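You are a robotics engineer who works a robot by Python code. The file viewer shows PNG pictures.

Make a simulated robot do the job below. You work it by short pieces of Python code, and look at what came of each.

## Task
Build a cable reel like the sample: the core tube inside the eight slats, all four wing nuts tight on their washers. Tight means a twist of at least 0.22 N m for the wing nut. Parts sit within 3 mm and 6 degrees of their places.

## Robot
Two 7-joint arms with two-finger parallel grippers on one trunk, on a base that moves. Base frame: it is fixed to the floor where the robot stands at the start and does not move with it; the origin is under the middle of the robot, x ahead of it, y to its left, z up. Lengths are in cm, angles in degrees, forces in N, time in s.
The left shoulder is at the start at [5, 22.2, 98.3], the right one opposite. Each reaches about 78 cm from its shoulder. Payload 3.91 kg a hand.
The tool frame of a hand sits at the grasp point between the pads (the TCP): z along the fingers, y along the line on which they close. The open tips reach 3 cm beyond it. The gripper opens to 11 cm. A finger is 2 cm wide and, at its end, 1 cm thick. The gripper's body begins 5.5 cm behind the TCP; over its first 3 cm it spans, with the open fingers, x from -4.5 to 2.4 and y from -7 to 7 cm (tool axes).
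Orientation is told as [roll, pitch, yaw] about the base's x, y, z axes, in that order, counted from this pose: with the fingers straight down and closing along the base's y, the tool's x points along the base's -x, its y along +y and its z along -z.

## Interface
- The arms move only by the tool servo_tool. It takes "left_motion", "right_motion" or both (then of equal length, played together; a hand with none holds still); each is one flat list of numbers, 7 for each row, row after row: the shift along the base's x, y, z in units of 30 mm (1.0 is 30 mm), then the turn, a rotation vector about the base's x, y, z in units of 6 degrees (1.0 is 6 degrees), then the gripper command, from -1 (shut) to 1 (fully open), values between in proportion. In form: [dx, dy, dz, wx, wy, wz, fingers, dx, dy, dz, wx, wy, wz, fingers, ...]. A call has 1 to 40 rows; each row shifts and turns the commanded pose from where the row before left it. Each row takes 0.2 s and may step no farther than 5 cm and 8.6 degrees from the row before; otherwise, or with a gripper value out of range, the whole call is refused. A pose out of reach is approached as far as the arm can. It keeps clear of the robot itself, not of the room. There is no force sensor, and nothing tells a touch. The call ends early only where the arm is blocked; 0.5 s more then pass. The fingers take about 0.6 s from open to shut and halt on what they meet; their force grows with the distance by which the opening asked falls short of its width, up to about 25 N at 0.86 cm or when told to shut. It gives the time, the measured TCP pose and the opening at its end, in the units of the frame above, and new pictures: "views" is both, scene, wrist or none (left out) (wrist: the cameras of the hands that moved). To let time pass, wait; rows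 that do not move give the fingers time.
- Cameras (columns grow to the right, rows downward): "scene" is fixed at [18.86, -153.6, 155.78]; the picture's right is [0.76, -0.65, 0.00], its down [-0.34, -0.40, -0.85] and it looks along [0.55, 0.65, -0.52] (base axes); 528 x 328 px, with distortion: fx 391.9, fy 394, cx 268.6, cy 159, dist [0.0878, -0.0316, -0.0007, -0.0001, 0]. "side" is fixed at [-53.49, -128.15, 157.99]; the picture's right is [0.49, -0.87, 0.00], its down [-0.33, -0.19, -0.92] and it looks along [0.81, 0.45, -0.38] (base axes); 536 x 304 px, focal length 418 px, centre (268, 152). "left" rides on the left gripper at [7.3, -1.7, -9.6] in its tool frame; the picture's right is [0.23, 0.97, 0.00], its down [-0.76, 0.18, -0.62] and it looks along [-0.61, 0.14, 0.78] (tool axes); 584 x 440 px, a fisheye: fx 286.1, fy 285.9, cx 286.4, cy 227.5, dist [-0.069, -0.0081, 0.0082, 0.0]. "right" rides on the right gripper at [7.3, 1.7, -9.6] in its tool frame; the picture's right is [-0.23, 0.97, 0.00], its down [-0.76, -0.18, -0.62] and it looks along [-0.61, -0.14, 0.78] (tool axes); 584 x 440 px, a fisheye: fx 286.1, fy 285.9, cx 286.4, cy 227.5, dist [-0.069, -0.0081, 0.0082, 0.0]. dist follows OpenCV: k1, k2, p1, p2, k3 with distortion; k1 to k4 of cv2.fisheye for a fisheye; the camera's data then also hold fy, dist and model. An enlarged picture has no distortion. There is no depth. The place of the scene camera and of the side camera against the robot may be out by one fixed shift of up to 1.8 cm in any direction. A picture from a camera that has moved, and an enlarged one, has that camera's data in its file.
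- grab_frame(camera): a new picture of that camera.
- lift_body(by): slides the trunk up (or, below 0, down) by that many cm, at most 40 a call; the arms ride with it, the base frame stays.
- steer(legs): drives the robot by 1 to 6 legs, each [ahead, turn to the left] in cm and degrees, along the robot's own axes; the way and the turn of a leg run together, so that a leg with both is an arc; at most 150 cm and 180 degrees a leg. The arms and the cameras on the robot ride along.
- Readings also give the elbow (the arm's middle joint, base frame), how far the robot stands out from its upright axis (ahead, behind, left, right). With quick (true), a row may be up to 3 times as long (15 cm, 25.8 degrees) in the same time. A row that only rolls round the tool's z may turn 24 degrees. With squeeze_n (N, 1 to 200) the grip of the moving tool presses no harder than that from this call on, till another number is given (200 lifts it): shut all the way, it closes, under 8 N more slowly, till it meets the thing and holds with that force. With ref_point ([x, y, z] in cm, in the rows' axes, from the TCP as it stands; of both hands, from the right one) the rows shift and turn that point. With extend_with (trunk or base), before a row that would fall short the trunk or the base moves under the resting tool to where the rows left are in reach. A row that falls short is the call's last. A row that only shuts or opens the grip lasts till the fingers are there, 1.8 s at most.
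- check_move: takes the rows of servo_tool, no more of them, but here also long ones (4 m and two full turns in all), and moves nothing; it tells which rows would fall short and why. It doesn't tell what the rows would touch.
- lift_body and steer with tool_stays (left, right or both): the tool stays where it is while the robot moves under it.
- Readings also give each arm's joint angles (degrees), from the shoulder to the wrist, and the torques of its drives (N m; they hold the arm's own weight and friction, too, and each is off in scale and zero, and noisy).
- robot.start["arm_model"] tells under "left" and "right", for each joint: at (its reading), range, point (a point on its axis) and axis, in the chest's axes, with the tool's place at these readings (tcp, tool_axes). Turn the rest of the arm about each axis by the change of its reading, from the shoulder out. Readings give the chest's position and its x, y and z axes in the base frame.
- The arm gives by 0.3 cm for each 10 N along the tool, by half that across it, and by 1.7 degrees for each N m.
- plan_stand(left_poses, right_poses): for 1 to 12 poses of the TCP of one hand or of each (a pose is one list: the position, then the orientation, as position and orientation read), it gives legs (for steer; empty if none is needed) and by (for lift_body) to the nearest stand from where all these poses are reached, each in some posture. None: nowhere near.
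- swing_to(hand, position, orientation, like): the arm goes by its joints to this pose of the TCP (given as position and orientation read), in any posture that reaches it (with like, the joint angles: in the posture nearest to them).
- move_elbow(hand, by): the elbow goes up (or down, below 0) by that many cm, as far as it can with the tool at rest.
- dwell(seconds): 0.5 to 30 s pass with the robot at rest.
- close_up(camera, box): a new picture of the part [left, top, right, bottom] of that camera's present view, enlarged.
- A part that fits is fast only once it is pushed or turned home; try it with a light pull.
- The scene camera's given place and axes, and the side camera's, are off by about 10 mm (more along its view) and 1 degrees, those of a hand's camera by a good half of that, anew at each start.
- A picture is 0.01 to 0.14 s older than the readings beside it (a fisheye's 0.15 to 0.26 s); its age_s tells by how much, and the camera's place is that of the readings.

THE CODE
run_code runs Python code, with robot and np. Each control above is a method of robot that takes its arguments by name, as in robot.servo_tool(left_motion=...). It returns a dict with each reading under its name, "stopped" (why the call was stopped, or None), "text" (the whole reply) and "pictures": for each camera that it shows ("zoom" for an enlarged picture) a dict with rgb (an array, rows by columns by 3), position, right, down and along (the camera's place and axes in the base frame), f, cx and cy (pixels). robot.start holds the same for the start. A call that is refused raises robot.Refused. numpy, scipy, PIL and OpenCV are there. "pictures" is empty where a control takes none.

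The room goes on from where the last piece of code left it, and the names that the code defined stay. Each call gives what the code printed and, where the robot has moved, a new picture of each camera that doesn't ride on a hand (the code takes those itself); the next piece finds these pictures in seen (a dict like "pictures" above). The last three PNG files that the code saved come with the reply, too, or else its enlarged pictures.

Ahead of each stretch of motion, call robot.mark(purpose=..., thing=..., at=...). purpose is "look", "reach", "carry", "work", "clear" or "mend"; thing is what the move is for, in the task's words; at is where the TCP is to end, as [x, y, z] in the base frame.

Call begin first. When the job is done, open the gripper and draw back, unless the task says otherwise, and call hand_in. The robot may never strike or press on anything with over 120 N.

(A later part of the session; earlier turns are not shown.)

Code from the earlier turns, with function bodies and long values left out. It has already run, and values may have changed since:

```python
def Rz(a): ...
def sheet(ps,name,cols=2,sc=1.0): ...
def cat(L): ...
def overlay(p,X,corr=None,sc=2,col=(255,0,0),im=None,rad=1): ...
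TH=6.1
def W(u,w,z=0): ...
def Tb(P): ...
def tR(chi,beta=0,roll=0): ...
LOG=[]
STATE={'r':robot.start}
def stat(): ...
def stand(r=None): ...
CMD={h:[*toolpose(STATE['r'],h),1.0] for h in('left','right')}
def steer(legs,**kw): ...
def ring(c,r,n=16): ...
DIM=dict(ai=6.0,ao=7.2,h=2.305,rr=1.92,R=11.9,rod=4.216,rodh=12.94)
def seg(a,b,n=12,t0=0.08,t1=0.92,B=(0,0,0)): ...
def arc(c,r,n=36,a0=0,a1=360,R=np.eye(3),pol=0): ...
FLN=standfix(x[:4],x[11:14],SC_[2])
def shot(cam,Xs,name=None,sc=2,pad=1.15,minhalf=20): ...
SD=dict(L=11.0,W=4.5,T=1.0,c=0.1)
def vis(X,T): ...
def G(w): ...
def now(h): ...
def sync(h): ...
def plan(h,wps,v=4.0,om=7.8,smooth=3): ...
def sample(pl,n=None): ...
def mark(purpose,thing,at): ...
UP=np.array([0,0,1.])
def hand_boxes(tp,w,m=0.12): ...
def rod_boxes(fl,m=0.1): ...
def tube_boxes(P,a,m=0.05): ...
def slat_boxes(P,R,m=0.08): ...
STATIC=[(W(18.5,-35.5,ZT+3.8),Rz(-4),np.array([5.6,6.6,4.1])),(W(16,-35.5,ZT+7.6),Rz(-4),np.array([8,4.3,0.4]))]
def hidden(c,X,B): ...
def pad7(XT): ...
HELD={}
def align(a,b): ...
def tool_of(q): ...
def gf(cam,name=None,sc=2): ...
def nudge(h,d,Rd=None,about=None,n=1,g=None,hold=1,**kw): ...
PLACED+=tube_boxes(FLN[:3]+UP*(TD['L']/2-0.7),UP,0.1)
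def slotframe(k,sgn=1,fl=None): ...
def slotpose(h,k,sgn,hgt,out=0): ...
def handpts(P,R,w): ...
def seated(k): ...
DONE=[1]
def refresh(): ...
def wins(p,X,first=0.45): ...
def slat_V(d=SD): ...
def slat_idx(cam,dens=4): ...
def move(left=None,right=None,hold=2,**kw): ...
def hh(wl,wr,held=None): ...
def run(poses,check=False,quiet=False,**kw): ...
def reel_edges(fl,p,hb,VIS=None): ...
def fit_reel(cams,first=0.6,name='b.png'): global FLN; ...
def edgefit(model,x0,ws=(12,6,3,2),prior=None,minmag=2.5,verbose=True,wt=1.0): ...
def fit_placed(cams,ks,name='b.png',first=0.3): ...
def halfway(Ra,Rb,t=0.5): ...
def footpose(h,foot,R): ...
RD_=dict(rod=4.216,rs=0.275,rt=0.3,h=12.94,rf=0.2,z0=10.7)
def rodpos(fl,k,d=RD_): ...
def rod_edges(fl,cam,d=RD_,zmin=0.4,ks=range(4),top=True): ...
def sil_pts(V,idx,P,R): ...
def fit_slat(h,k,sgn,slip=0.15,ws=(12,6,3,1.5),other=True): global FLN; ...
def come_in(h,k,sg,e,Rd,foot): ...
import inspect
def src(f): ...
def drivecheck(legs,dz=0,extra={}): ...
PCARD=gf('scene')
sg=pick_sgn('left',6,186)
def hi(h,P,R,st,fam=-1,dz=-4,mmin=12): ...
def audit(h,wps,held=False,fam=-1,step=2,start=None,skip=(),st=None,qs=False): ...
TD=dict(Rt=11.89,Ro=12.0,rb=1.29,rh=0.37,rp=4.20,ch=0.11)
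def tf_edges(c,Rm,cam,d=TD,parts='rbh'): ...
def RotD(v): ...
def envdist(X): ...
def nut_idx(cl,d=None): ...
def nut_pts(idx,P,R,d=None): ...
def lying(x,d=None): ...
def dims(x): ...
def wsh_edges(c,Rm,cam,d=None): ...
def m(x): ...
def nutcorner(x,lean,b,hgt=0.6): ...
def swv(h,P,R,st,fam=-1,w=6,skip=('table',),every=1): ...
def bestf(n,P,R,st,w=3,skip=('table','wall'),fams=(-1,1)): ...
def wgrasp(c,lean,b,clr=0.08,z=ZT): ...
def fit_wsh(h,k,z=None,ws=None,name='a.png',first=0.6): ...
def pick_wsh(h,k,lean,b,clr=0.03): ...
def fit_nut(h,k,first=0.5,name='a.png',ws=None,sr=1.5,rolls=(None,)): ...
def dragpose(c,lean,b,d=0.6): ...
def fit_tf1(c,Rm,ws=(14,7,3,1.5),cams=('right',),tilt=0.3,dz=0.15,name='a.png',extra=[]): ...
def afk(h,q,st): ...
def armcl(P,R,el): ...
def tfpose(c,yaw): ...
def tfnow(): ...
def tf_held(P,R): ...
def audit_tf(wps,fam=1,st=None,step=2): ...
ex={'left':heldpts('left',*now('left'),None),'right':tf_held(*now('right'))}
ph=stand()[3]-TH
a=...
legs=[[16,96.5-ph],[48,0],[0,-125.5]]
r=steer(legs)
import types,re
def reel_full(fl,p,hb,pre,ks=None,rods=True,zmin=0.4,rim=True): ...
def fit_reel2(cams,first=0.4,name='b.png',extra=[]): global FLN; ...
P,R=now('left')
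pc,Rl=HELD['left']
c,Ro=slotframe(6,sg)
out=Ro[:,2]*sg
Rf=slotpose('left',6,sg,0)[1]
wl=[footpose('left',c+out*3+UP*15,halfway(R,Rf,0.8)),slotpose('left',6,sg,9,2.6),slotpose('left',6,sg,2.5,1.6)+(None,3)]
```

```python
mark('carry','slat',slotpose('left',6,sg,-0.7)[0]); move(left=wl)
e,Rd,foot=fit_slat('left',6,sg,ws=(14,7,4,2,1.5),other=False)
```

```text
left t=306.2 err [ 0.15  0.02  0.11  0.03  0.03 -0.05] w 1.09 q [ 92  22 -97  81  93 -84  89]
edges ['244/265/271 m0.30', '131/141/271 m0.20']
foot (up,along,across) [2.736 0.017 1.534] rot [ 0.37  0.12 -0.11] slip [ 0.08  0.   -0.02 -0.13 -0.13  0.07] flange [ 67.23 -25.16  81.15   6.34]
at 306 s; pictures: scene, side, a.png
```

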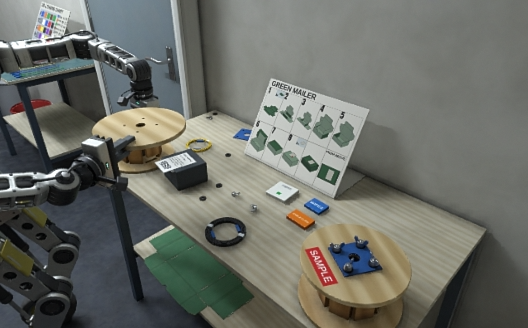

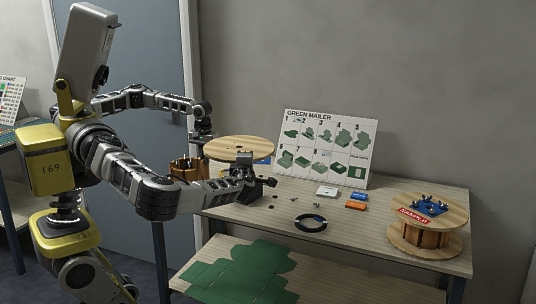

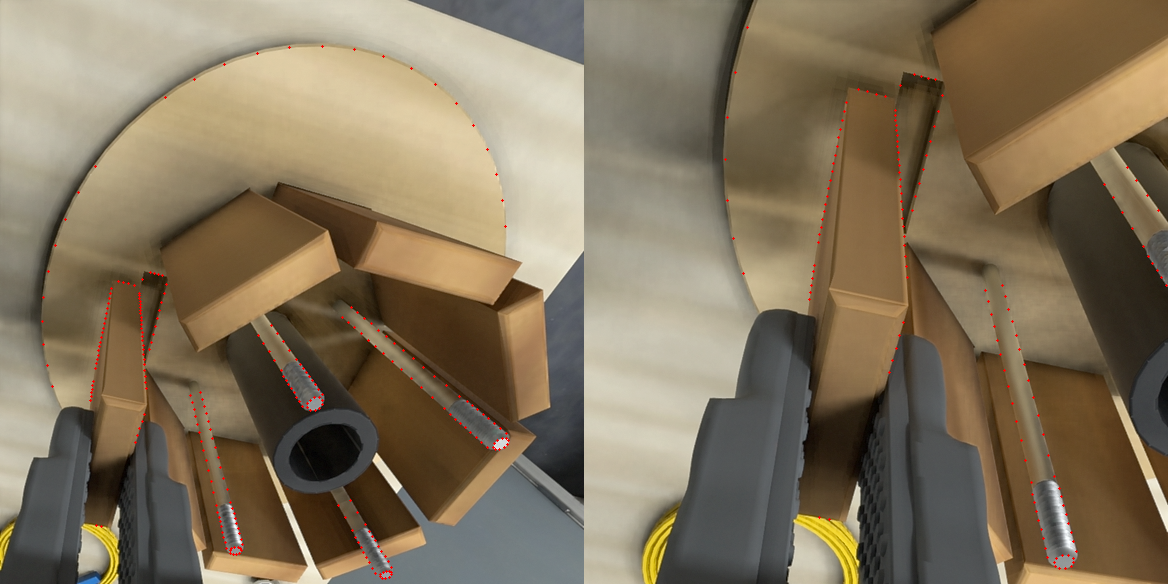

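```python
_fs=fit_slat
def fit_slat(*a,**k): k.setdefault('other',False); return _fs(*a,**k)
e=come_in('left',6,sg,e,Rd,foot)
```

```text
left t=307.3 err [ 0.05  0.02  0.07  0.14 -0.07 -0.03] w 1.09 q [ 90  25 -98  85  91 -82  90]
edges ['155/167/191 m0.24', '58/64/191 m0.26']
foot (up,along,across) [ 0.387  0.033 -0.002] rot [-0.15  0.12 -0.24] slip [-0.   -0.    0.    0.04 -0.02 -0.05] flange [ 67.23 -25.13  81.15   6.26]
 left t=309.2 err [ 0.   -0.05  0.29  0.2  -0.08  0.04] w 1.1 q [ 89  24 -98  84  90 -81  89]
edges ['129/135/163 m0.25', '33/37/163 m0.32']
foot (up,along,across) [-0.632 -0.03  -0.01 ] rot [-0.15  0.36  0.02] slip [-0.01  0.02 -0.01 -0.25  0.03 -0.05] flange [ 67.17 -25.13  81.15   6.22]
torques [9.01, -0.36, 5.55, 0.91, -0.03, 0.51, 0.04] [10.89, -0.82, 8.25, 0.78, 0.16, 0.0, -0.01]
at 309 s; pictures: scene, side, a.png
```

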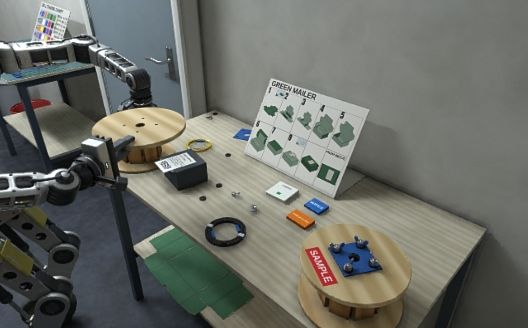

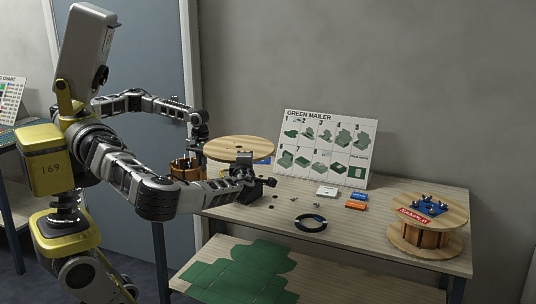

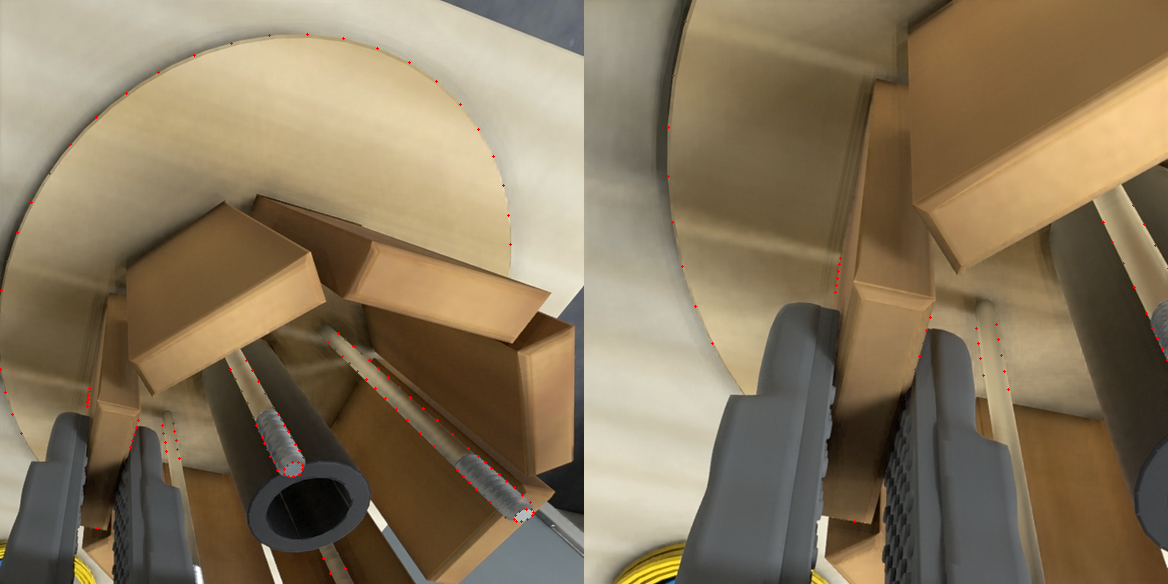

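```python
st=stand()
Ro_=tR(178,12); Po_=np.r_[(FLN[:3]+Rz(178)[:,0]*5.5)[:2],107]; o=hi('left',Po_,Ro_,st,dz=5); print(o[0],o[1].round())
DONE.append(6); refresh(); P,R,g=CMD['left']; mark('clear','slat',Po_)
run({'left':[(P+UP*0.15,R,G(1.65))]*3+[(P+UP*z,R,G(1.65)) for z in(0.8,2.2,4)]},quiet=True)
move(left=[(P+UP*7.5,R,G(2.5)),(Po_,Ro_,G(9))],smooth=2,check='go'); stat()
fit_reel2(['left'],name='a.png'); fit_placed(['left'],DONE)
```

```text
14.159104311350958 [  99.   38.  -82.  115.   90. -101.   98.]
 left t=312.3 err [-0.04  0.46  0.07  0.05  0.04  0.19] w 8.95 q [108  39 -92 116  95 -94  98]
left [61.74, -24.51, 107.14] [0.0, -12.0, -1.8] w 8.95 q [108  39 -92 116  95 -94  98] el [ 11.  15. 124.]
right [48.84, -65.47, 107.89] [-89.9, 0.1, 117.5] w 1.2 q [ 63  91 -80 111  20  34 -30] el [-54. -53. 116.]
t 312.3 base [19.32, -20.5, -23.9] chest [19.48, -20.69, 116.57] out [47.5, 29.3, 45.3, 57.7]
edges ['478/539/550 m0.35']
reel [ 67.205 -25.137  81.079   6.243] moved [ 0.04 -0.01 -0.07  0.02] [0.   0.   0.01 0.02]
edges ['323/359/372 m0.24']
slots [1, 5, 7, 3, 2, 0, 4, 6] raised [ 0.1   0.17  0.09  0.15  0.05 -0.12 -0.14  0.21] lean [ 0.57  0.36  0.17  0.46  0.38 -0.67  1.08  0.32] +- [0.04 0.05 0.05 0.06 0.05 0.07 0.06 0.05] [0.1  0.09 0.13 0.08 0.07 0.34 0.18 0.09]
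at 312 s; pictures: scene, side, a.png, b.png
```

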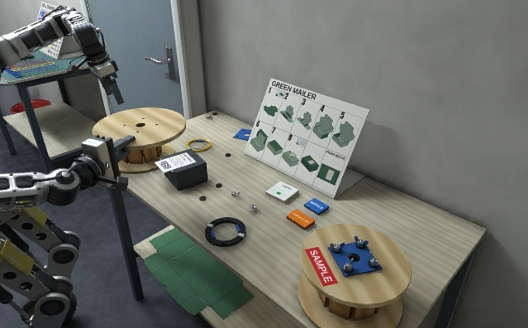

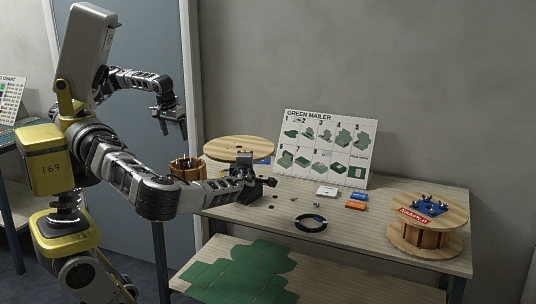

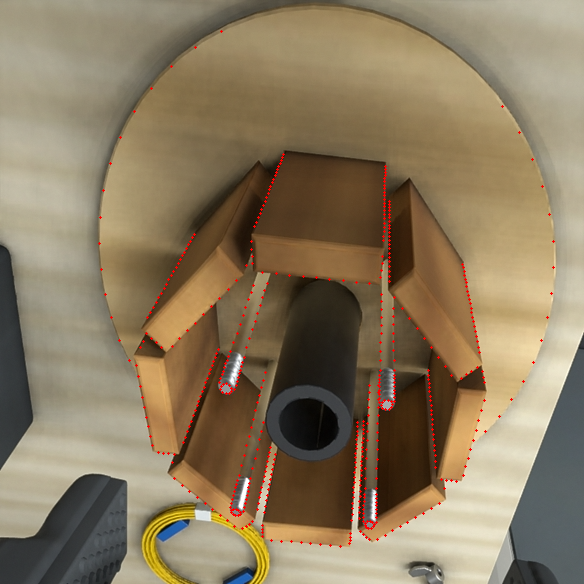

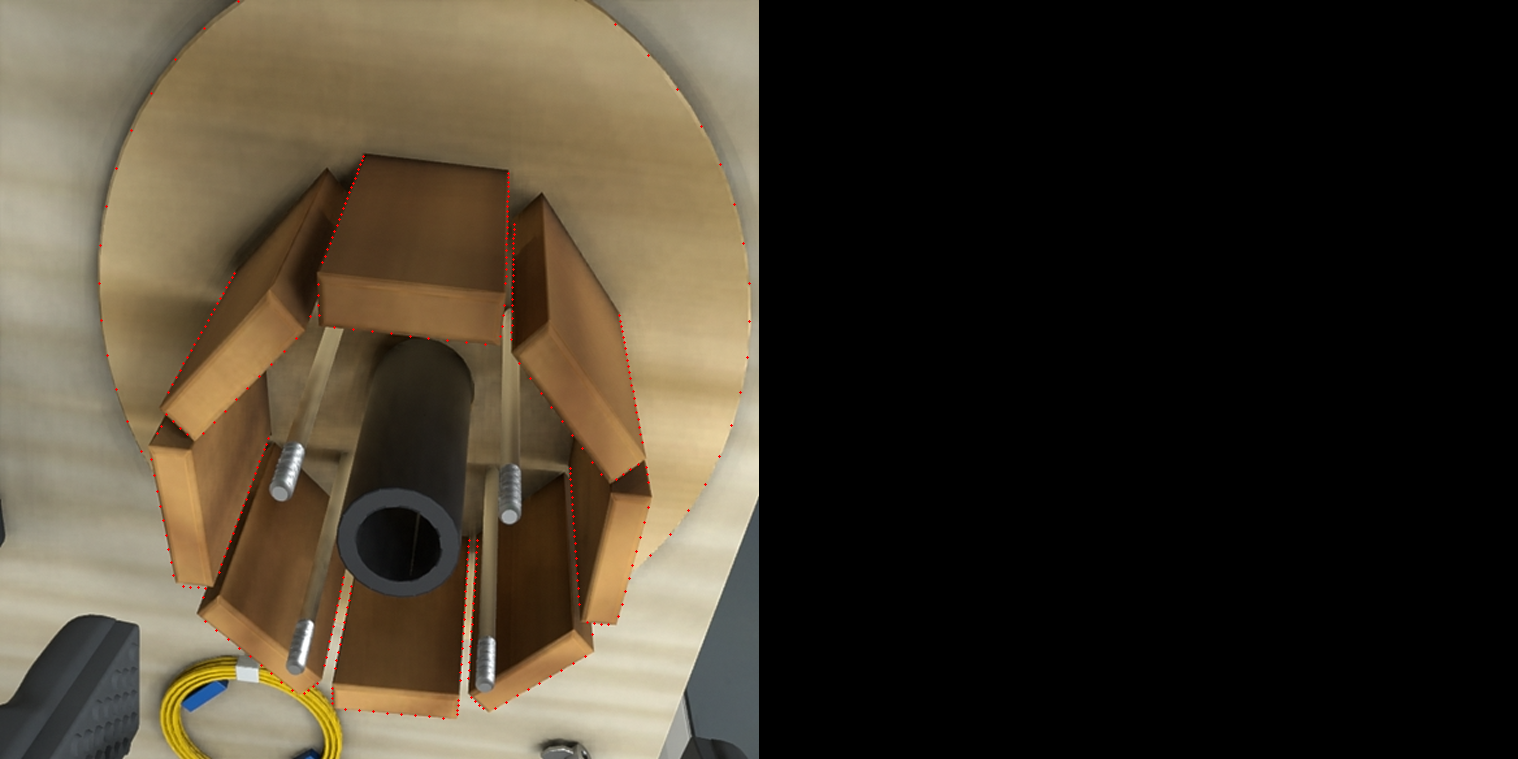

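```python
tips0=np.array([rodpos(FLN,k)+UP*RD_['h'] for k in range(4)]); print(RD_,DIM,SD)
TIPV=[shot('left',ring(t,0.5),minhalf=14) for t in tips0]; TP=[]; ims=[]
for p,t in zip(TIPV,tips0):
    m=lambda x:[(p,*pad7(arc(np.r_[x[:2],t[2]],x[2],24)),None)]
    x,sd,_=edgefit(m,np.r_[t[:2],0.2],(6,3,2),prior=lambda x:[(x[2]-0.2)/0.02],verbose=False); TP.append(np.r_[x[:2],t[2]]); print((x[:2]-t[:2]).round(3),x[2].round(3)); ims.append(overlay(p,m(x)[0][1],None,1)[142:442,142:442])
TP=np.array(TP); sheet(ims,'a.png',cols=4)
print('sides',np.linalg.norm(TP-np.roll(TP,1,0),axis=1).round(3),'centre',TP.mean(0))
zt=FLN[2]+SD['L']-0.7; ims=[]
for k in range(8):
    c,Ro=slotframe(k,1); c=np.r_[c[:2],zt]; p=shot('left',ring(c,2.8),minhalf=20); hb=rod_boxes(FLN)+hand_boxes(now('left'),9)+[b for q in DONE if q!=k for b in seated(q)]
    def m(x):
        cc=c+Ro[:,2]*x[0]+Ro[:,1]*x[1]; a,b=SD['W']/2-0.15,SD['T']/2-0.15; Q=[cc+Ro[:,1]*a*i+Ro[:,2]*b*j for i,j in((1,1),(-1,1),(-1,-1),(1,-1))]
        return [(p,*pad7(cat([seg(Q[i],Q[(i+1)%4],16 if i%2==0 else 5,.1,.9) for i in range(4)])),None)]
    ims.append(overlay(p,m([0,0])[0][1],None,1))
sheet(ims,'b.png',cols=4,sc=0.7)
```

```text
{'rod': np.float64(4.200615083298761), 'rs': np.float64(0.27213150869984604), 'rt': np.float64(0.29335995659771014), 'h': np.float64(13.02903731032717), 'rf': np.float64(0.20104124527180323), 'z0': 10.7} {'ai': np.float64(5.971884205700645), 'ao': np.float64(7.218436085724575), 'h': np.float64(2.3194192866836203), 'rr': np.float64(1.9286267644655166), 'R': 11.9, 'rod': np.float64(4.200615083298761), 'rodh': np.float64(13.02903731032717)} {'L': 11.05, 'W': 4.585, 'T': 1.19, 'c': 0.15, 'c2': 0.05, 'cl': 0.16}
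[ 0.01  -0.008] 0.198
[ 0.007 -0.017] 0.2
[ 0.009 -0.022] 0.199
[ 0.009 -0.013] 0.196
sides [5.946 5.944 5.946 5.941] centre [ 67.213 -25.152  94.108]
at 312 s; pictures: a.png, b.png
```

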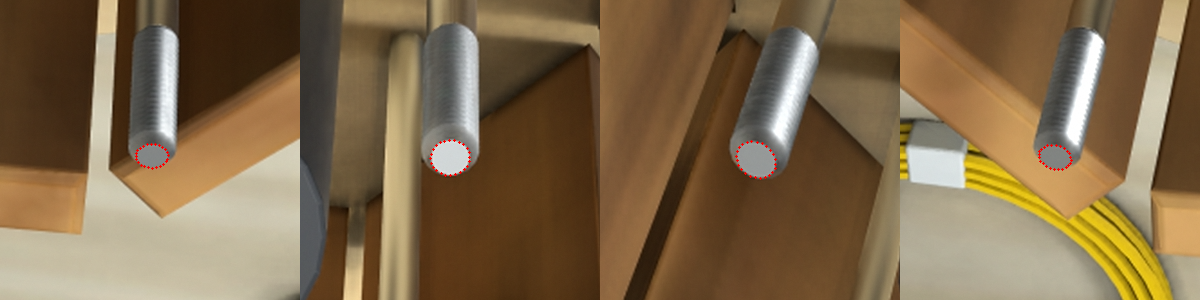

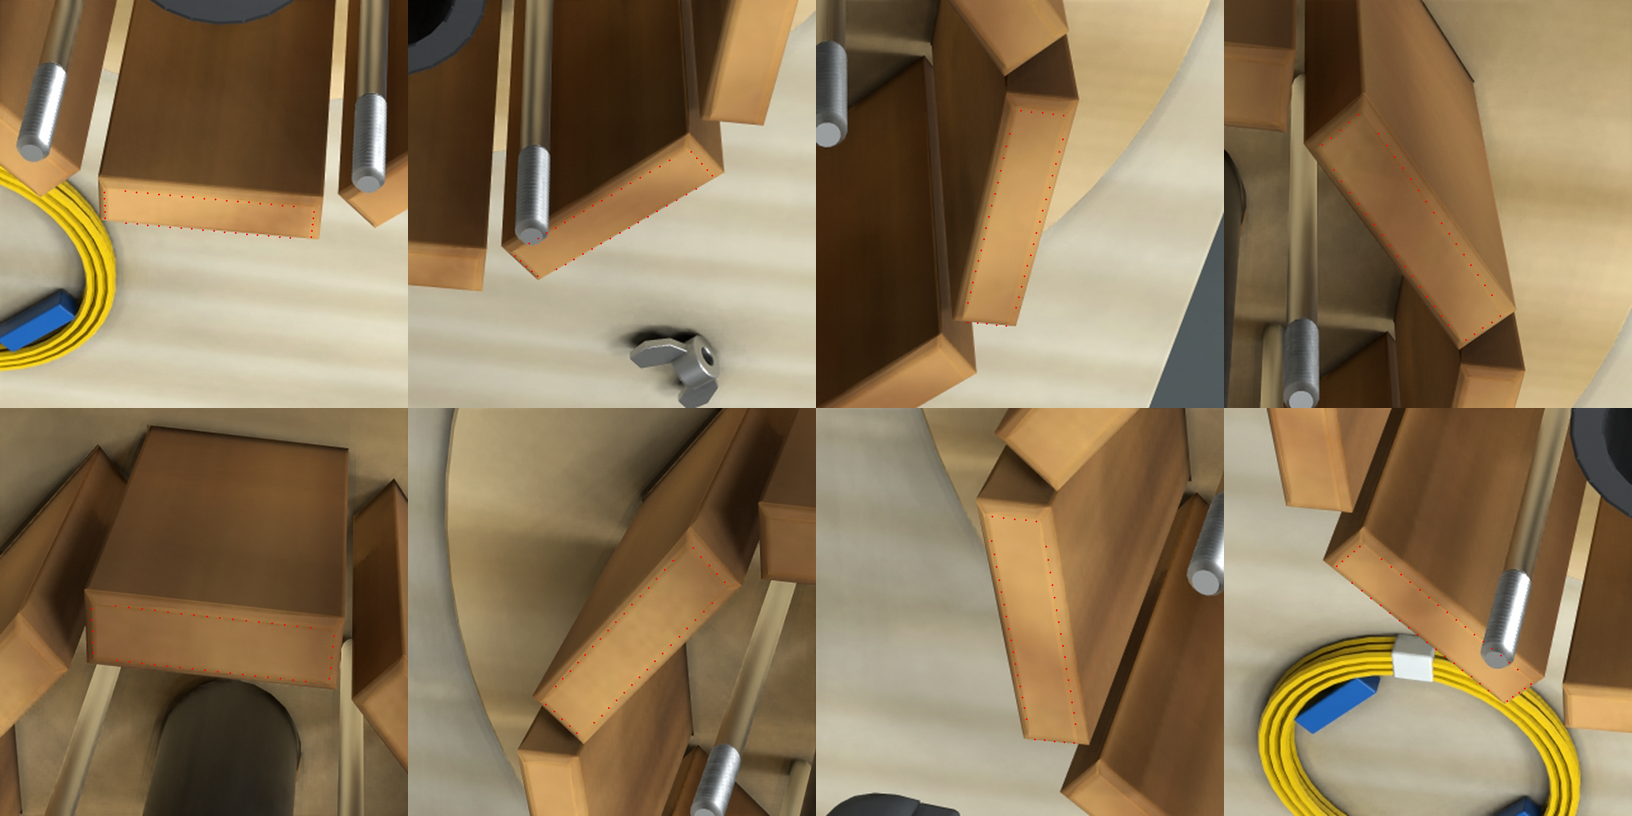

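```python
RC=TP.mean(0); RY=np.degrees(np.arctan2(*(TP[0]+TP[3]-TP[1]-TP[2])[1::-1])); print(RC,RY)
sync('right'); c0,R0=tfnow(); y0=np.degrees(np.arctan2(R0[1,0],R0[0,0])); print(Tb(c0),y0)
wr=[tfpose(W(8.5,-35,99.5),(y0+RY)/2),tfpose(np.r_[RC[:2],97.3]+Rz(TH)@[-1,-5,0],RY),tfpose(np.r_[RC[:2],96.2],RY)+(None,2)]
audit_tf(wr); hh(None,wr); X,r_=handpts(*now('left'),9)
print([round(float(np.linalg.norm(tf_held(P_,R_)[:,None]-X[None],axis=2).min()),1) for P_,R_,_ in sample(plan('right',wr))][::2])
move(right=wr,check=True); move(right=wr+[tfpose(np.r_[RC[:2],91.9],RY)],check=True)
```

```text
[ 67.213 -25.152  94.108] 6.325424443641796
[ -0.129 -45.676 108.527] 9.834484110487491
31/18.7bo[  6  30 -20] 28/14.2sl[ 31  23 -49] 27/7.0ro[ 76  26 -95] 24/3.1ro[ 105   35 -126] 21/2.1ro[ 123   50 -139] 18/1.9ro[ 130   60 -143] 20/2.5sl[ 132   61 -145] 20/2.5sl[ 132   61 -145]
hand-hand [31.5, 27.3, 22.0, 15.2, 9.2, 6.9, 6.8]
[15.3, 10.6, 6.6, 6.5, 7.4, 8.2, 8.6]
15 rows: every row is in reach
16 rows: every row is in reach
at 312 s; pictures: scene, side
```

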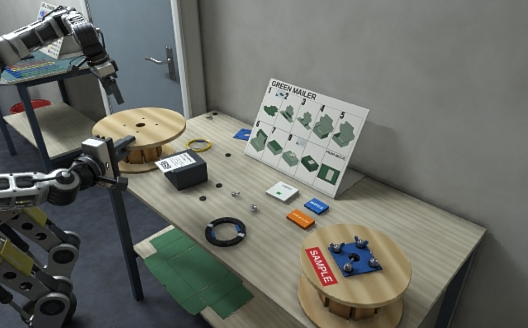

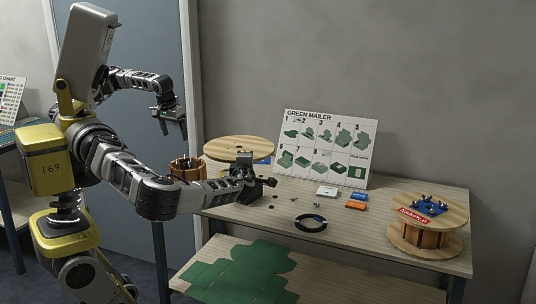

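```python
c1,R1=fit_tf1(c0,R0,ws=(16,8,4,2,1.5),cams=('scene',),tilt=2,dz=.3,name='b.png')
assert np.abs(np.degrees(R1[:2,2])).max()<1.5
mark('carry','top flange',tfpose(np.r_[RC[:2],91.95],RY)[0]); move(right=wr); stat()
c0,R0=tfnow(); sheet([shot('left',ring(c0,13)),gf('right')],'a.png',sc=1.3)
```

```text
edges ['92/92/92 m0.31', '56/58/58 m0.08']
flange [ -0.29 -45.39 108.18] moved [-0.19  0.26 -0.35] [ 0.02  0.11 -0.09] yaw 9.75 tilt [0.14 0.1 ]
 right t=315.5 err [-0.06  0.03  0.    0.2   0.21  0.29] w 1.2 q [  -1    9  -34  118   34  -24 -114]
left [61.72, -24.53, 107.11] [0.0, -12.0, -1.8] w 8.95 q [108  39 -92 116  95 -94  98] el [ 11.  15. 124.]
right [58.83, -32.49, 95.56] [-89.8, -0.3, 114.2] w 1.2 q [  -1    9  -34  118   34  -24 -114] el [-41. -30.  87.]
t 315.5 base [19.32, -20.5, -23.9] chest [19.48, -20.67, 116.59] out [43.7, 29.3, 45.3, 32.1]
at 316 s; pictures: scene, side, b.png, a.png
```

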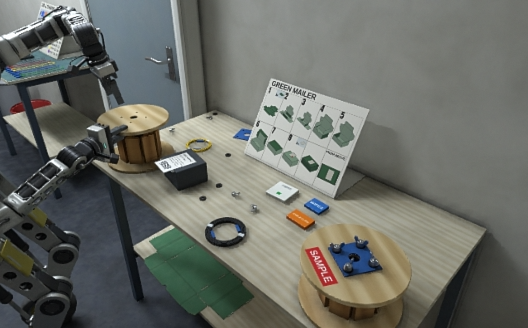

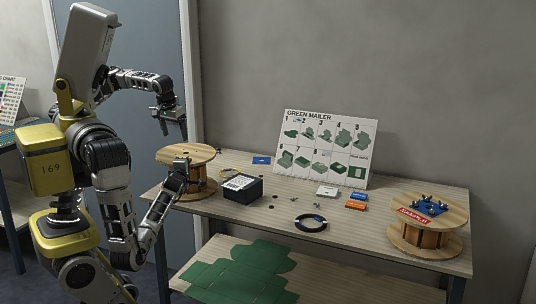

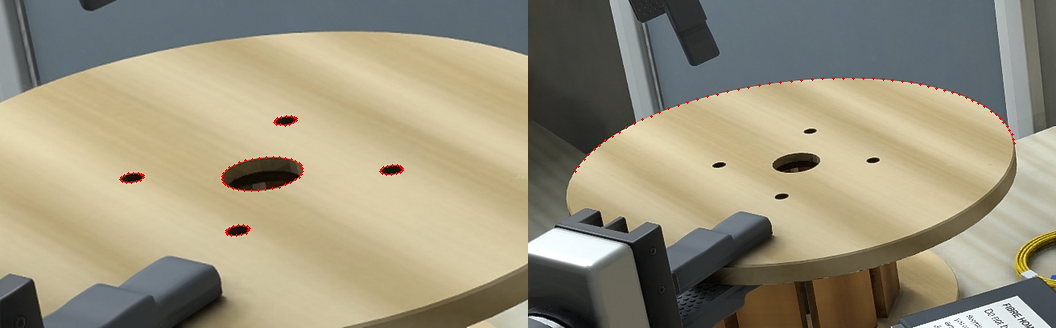

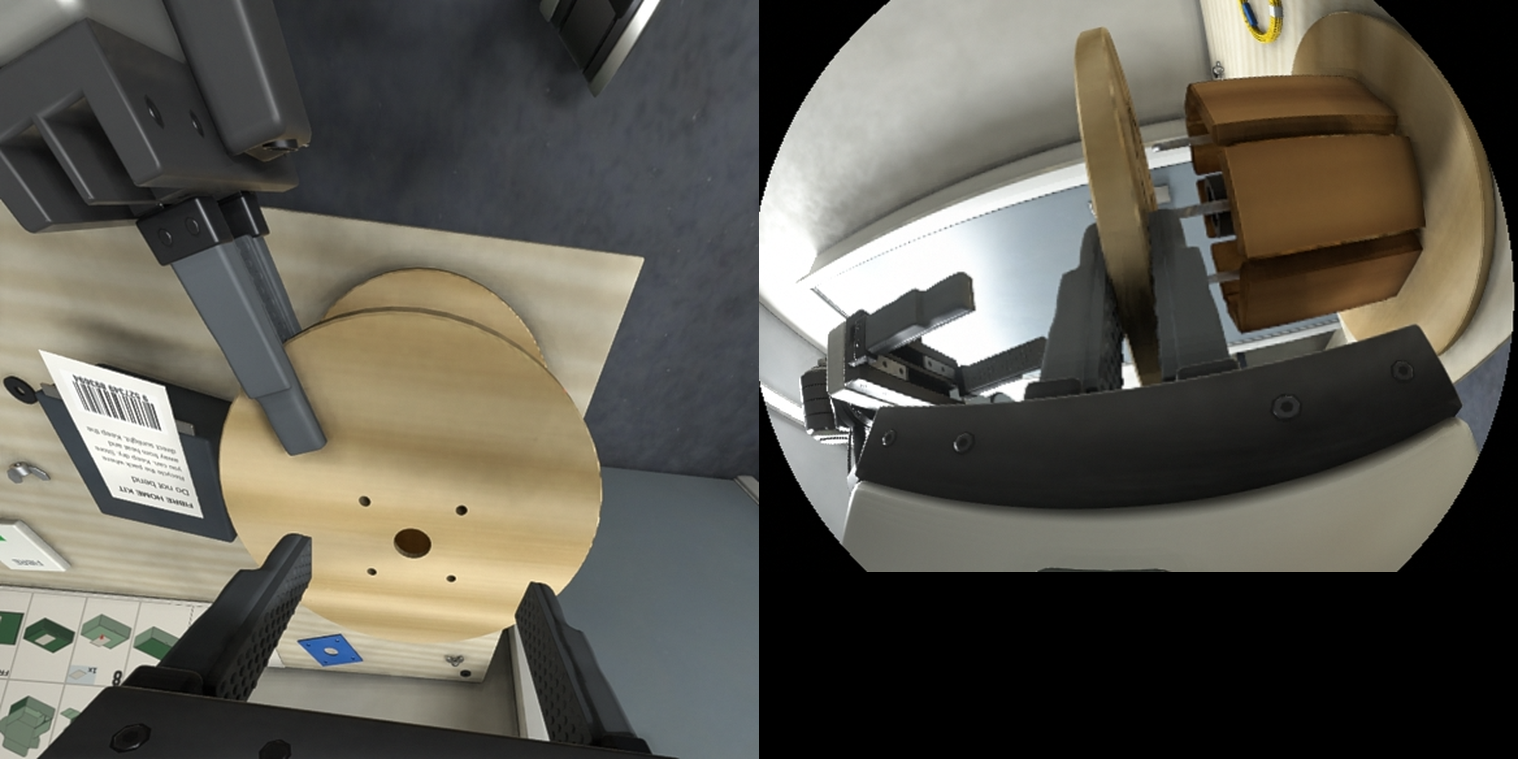

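```python
OLD=tool_of(TIPV[0]); TP0=TP.copy(); FL0=FLN.copy()
def place_fit(c,Rm,ws=(12,6,3,1.5),name='a.png'):
    p0=shot('left',ring(c,5)); Pn,Rn=tool_of(p0); D=Rn@OLD[1].T; f_=lambda X:(X-OLD[0])@D.T+Pn
    tips=f_(TP0); fl=np.r_[f_(FL0[:3]),FL0[3]+np.degrees(np.arctan2(D[1,0],D[0,0]))]
    vs=[p0,shot('left',ring(c,11.5))]; hb=sum([hand_boxes(now(h),STATE['r'][h+'_width'],0.3) for h in('left','right')],[]); VIS={}
    def m(x):
        out=[]
        for i,p in enumerate(vs):
            X,T=tf_edges(x[:3],RotD(x[3:6])@Rm,p['position'],TD,['bh','r'][i])
            if i not in VIS: VIS[i]=T[:,6]*~hidden(p['position'],X,hb)
            T[:,6]=VIS[i]; out.append((p,X,T,None))
        return out
    x,sd,_=edgefit(m,np.r_[c,0,0,0],ws,prior=lambda x:np.r_[(x[2]-c[2])/0.3,x[3:5]/1.0]); c2=x[:3]; R2=RotD(x[3:6])@Rm
    # has the reel stayed put?  near rim of the bottom flange
    pb=shot('left',ring(fl[:3]+Rz(180)[:,0]*9,7)); Xb,Tb_=arc(fl[:3]-UP*0.11,12.0,40,150,215); mb=lambda y:[(pb,Xb+np.r_[y,0],np.c_[Tb_,np.ones(40)],None)]
    y,_,_=edgefit(mb,[0,0],(5,2.5,1.5),verbose=False,prior=lambda y:y/1.0)
    holes=np.array([c2+R2@(Rz(45+90*k)@[4.2,0,0]-UP*1.2) for k in range(4)]); d=tips-holes
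    yaw=np.degrees(np.arctan2(R2[1,0],R2[0,0])); ry=np.degrees(np.arctan2(*(tips[0]+tips[3]-tips[1]-tips[2])[1::-1]))
    print('tips-holes',d.mean(0).round(3),'dyaw',round(ry-yaw,2),'tilt',np.degrees((D.T@R2)[:2,2]).round(2),'sd',sd[:3].round(3),'bottom rim',y.round(3))
    ims=[overlay(p,vis(X,T),None,1) for p,X,T,_ in m(x)]; ims[0]=overlay(p0,np.concatenate([arc(t+UP*(c2[2]-t[2]),0.29,14)[0] for t in tips]),None,1,(0,0,255),ims[0])
    ims.append(overlay(pb,mb(y)[0][1],None,1)); sheet(ims,name,cols=3,sc=0.9)
    Rd=Rz(ry-yaw)@align(R2[:,2],D@UP)
    return c2,R2,d.mean(0),Rd,holes.mean(0)
c1,R1,d,Rd,hc=place_fit(c0,R0)
pr=shot('right',np.r_[TP+UP*1.6,TP-UP*1.5],'b.png',2,pad=1.5)
```

```text
edges ['92/92/92 m0.10', '57/57/66 m0.16']
tips-holes [ 0.161 -0.184 -0.792] dyaw -0.37 tilt [ 0.31 -0.18] sd [0.006 0.002 0.007] bottom rim [0.003 0.013]
at 316 s; pictures: a.png, b.png
```

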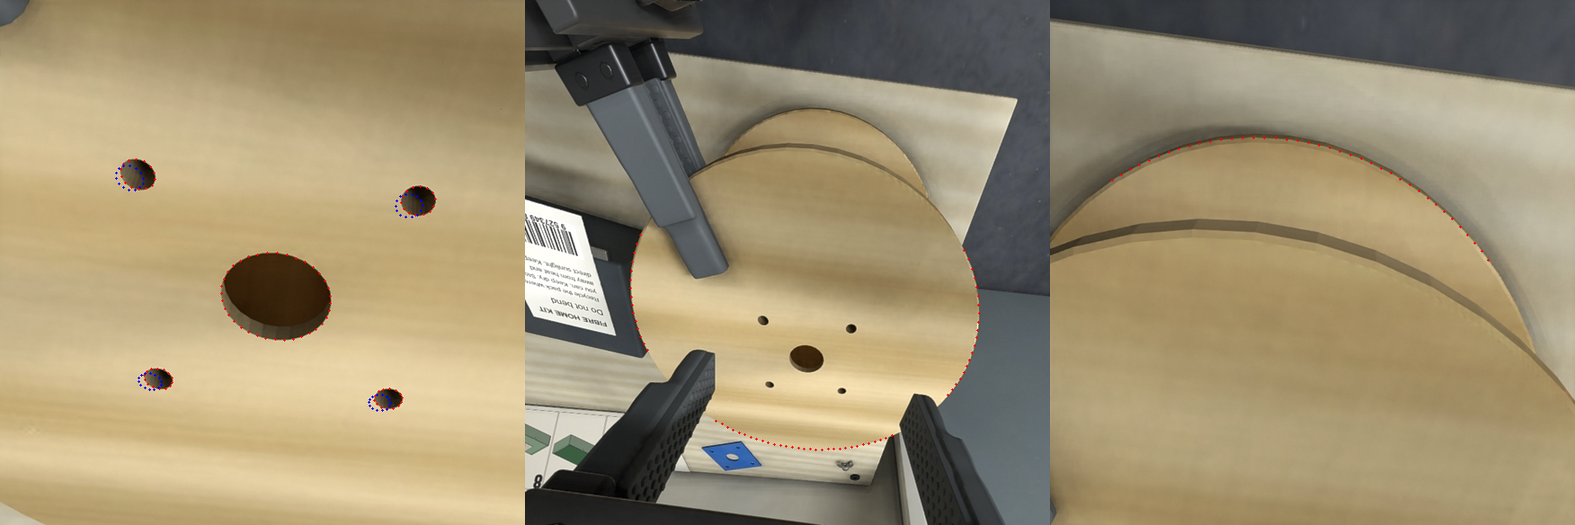

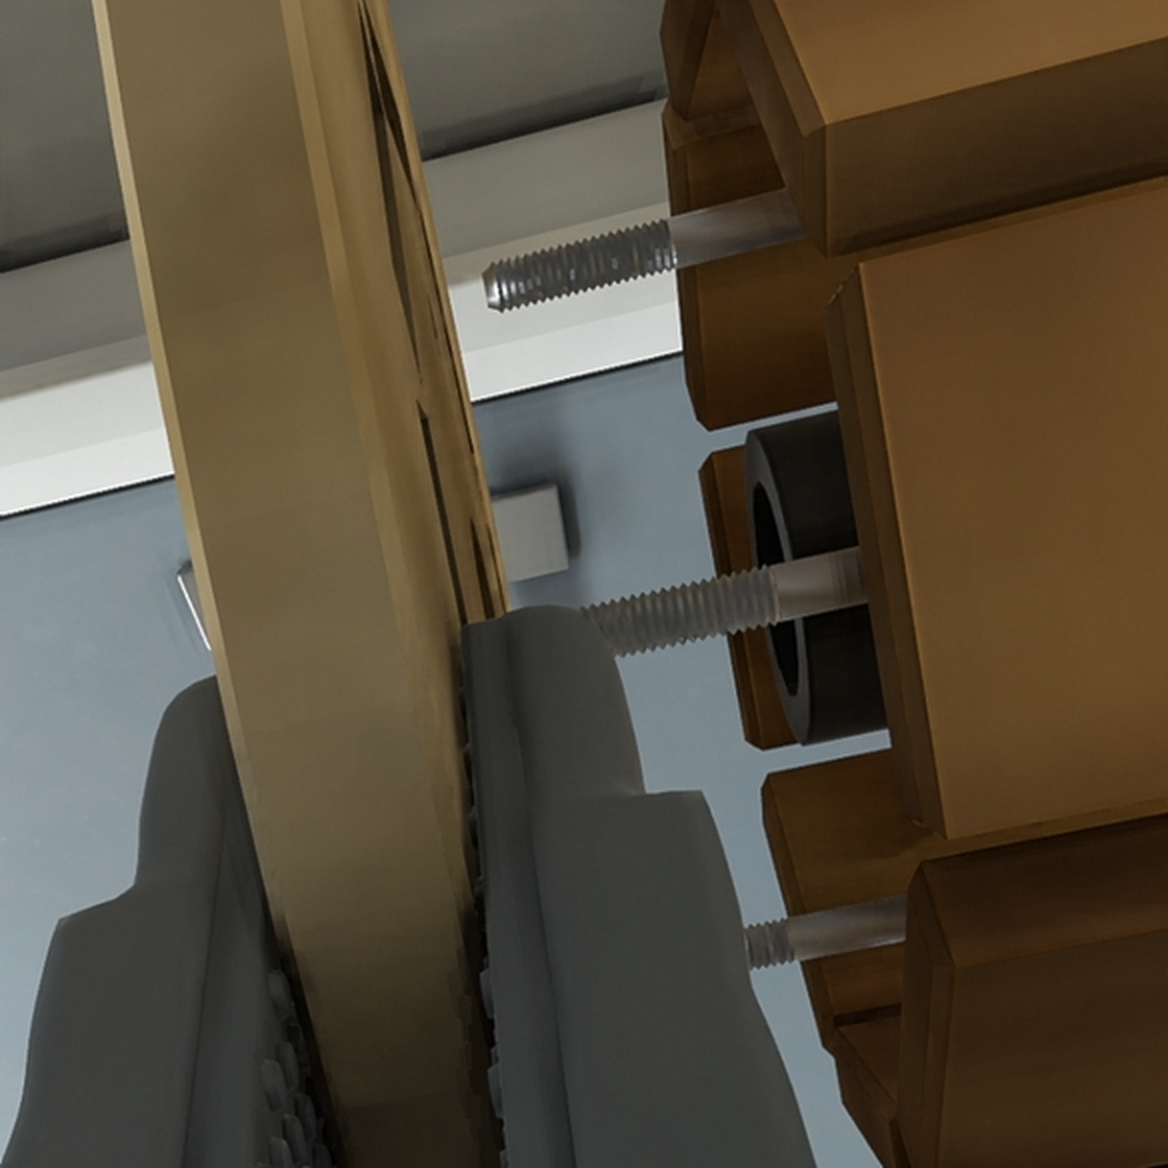

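```python
dd=np.r_[d[:2],d[2]+0.28]; nudge('right',dd,Rd,hc,n=2,hold=2)
c1,R1,d,Rd,hc=place_fit(c1+dd,Rd@R1,ws=(8,4,2,1.5))
```

```text
right t=316.4 err [-0.06  0.04 -0.1   0.09  0.27  0.18] w 1.2 q [  -1    9  -35  117   33  -22 -115]
edges ['91/92/92 m0.10', '64/64/67 m0.16']
tips-holes [-0.021 -0.041 -0.23 ] dyaw 0.1 tilt [0.02 0.06] sd [0.006 0.002 0.008] bottom rim [-0.024  0.029]
at 316 s; pictures: scene, side, a.png
```

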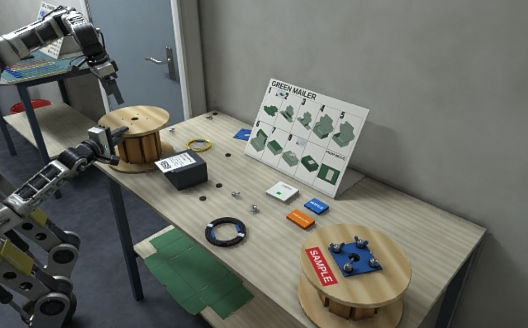

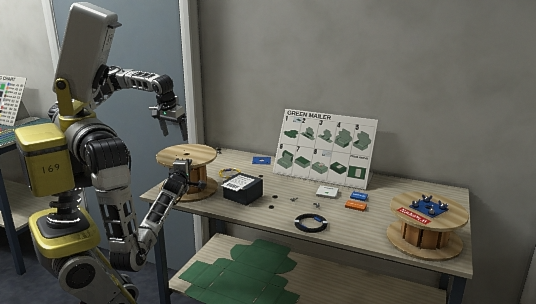

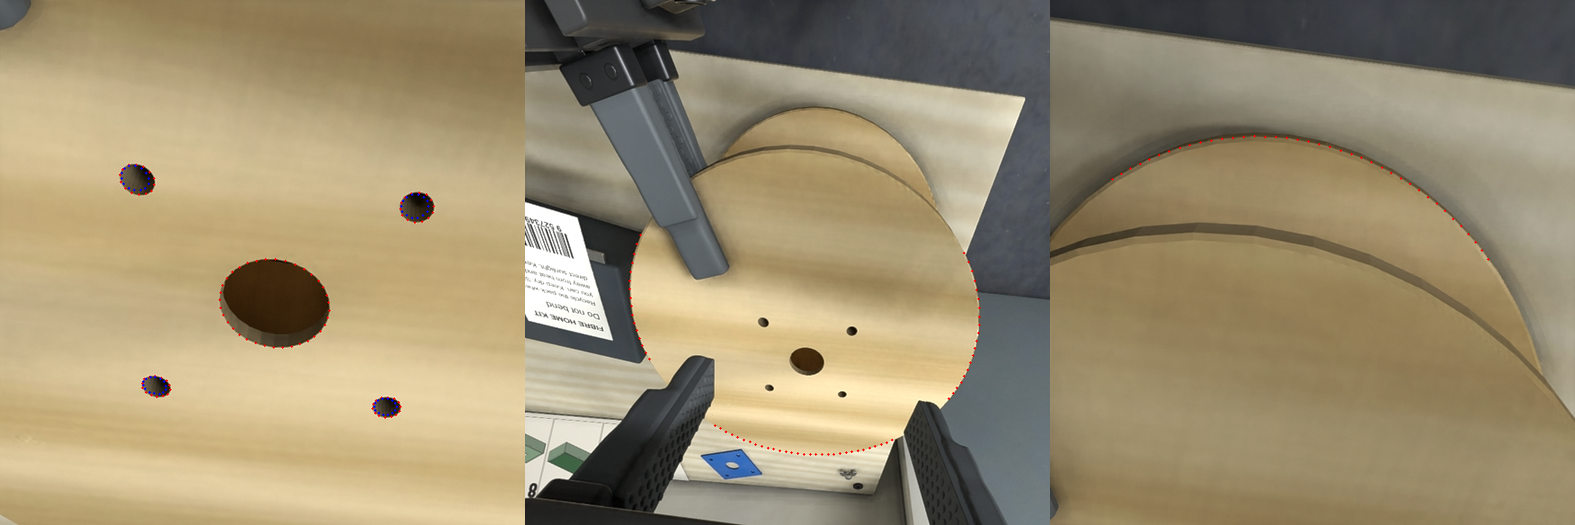

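```python
mark('work','top flange',tfpose(np.r_[RC[:2],91.95],RY)[0]); P,R,g=CMD['right']; P=P+np.r_[d[:2]*0.6,0]
run({'right':[(P-UP*z,R,g) for z in(0.15,0.35,0.65,1.0,1.0,1.0)]})
c1,R1,d,Rd,hc=place_fit(c1-UP*1.0,R1,ws=(12,6,3,1.5)); print(STATE['r']['right_joint torques'],LOG[-2]['right_joint torques'])
```

```text
right t=317.7 err [0.01 0.18 0.1  0.   0.22 0.33] w 1.2 q [  -1   10  -36  115   34  -20 -115]
edges ['92/92/92 m0.11', '68/69/69 m0.14']
tips-holes [-0.078 -0.126  0.615] dyaw -0.02 tilt [-0.02  0.03] sd [0.006 0.002 0.008] bottom rim [0.008 0.04 ]
[6.99, -3.11, 1.27, 7.83, 0.42, 1.6, 0.08] [5.87, -3.09, 1.25, 8.08, 0.36, 1.64, 0.1]
at 318 s; pictures: scene, side, a.png
```

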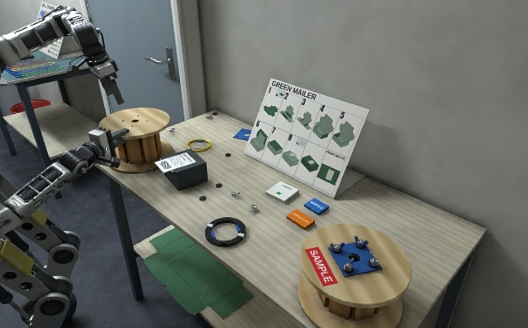

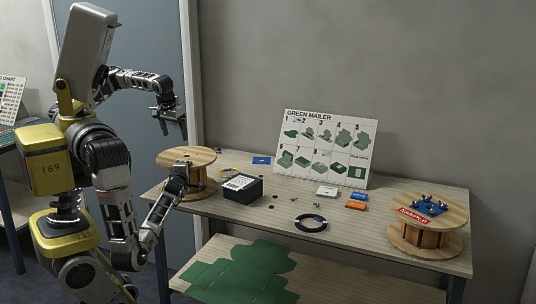

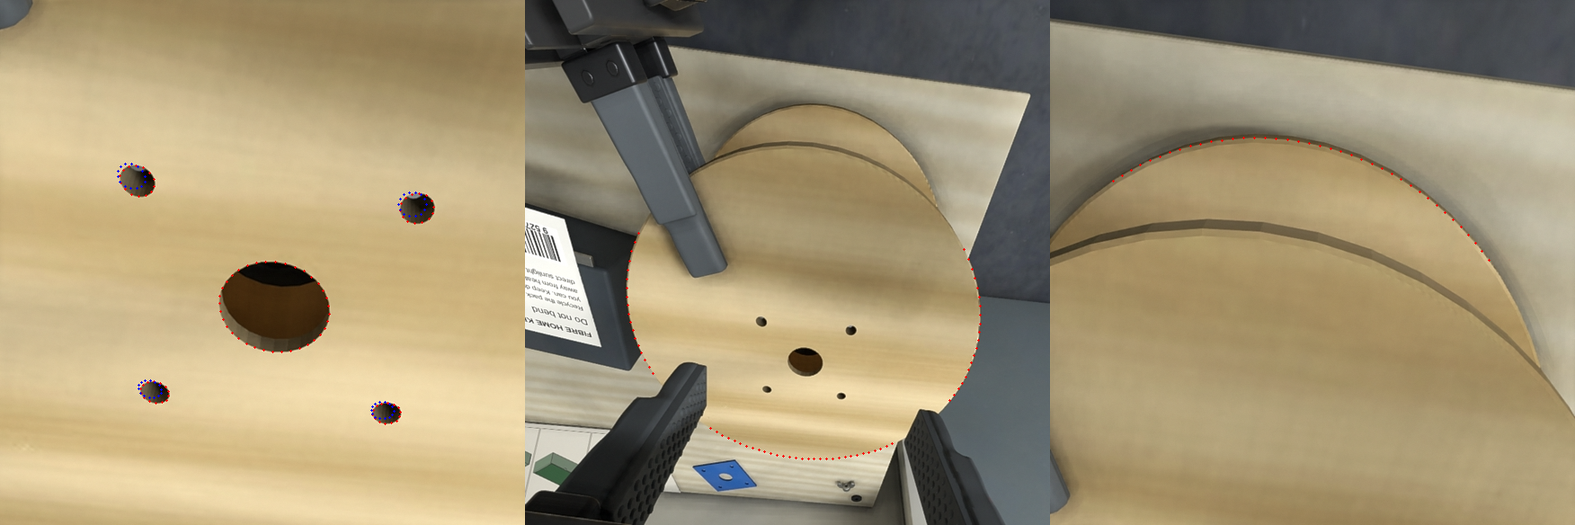

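```python
P,R,g=CMD['right']; P=P+np.array([-0.04,-0.08,0])
run({'right':[(P-UP*z,R,g) for z in(0.3,0.8,1.4,1.8,1.8,1.8)]})
c1,R1,d,Rd,hc=place_fit(c1-UP*1.8,R1,ws=(12,6,3,1.5)); print(STATE['r']['right_joint torques'],LOG[-2]['right_joint torques'])
pr=shot('right',ring(np.r_[RC[:2],91.3],7.5),'b.png',2,pad=1.1)
```

```text
right t=319.1 err [ 0.02  0.06 -0.02 -0.05  0.28  0.14] w 1.2 q [  -1   12  -38  112   36  -16 -115]
edges ['68/73/92 m0.16', '53/60/74 m0.14']
tips-holes [-0.032  0.052  2.58 ] dyaw 0.04 tilt [0.04 0.13] sd [0.007 0.002 0.01 ] bottom rim [-0.016  0.033]
[5.91, -3.59, 1.87, 8.44, 0.25, 1.62, 0.09] [6.99, -3.11, 1.27, 7.83, 0.42, 1.6, 0.08]
at 319 s; pictures: scene, side, a.png, b.png
```

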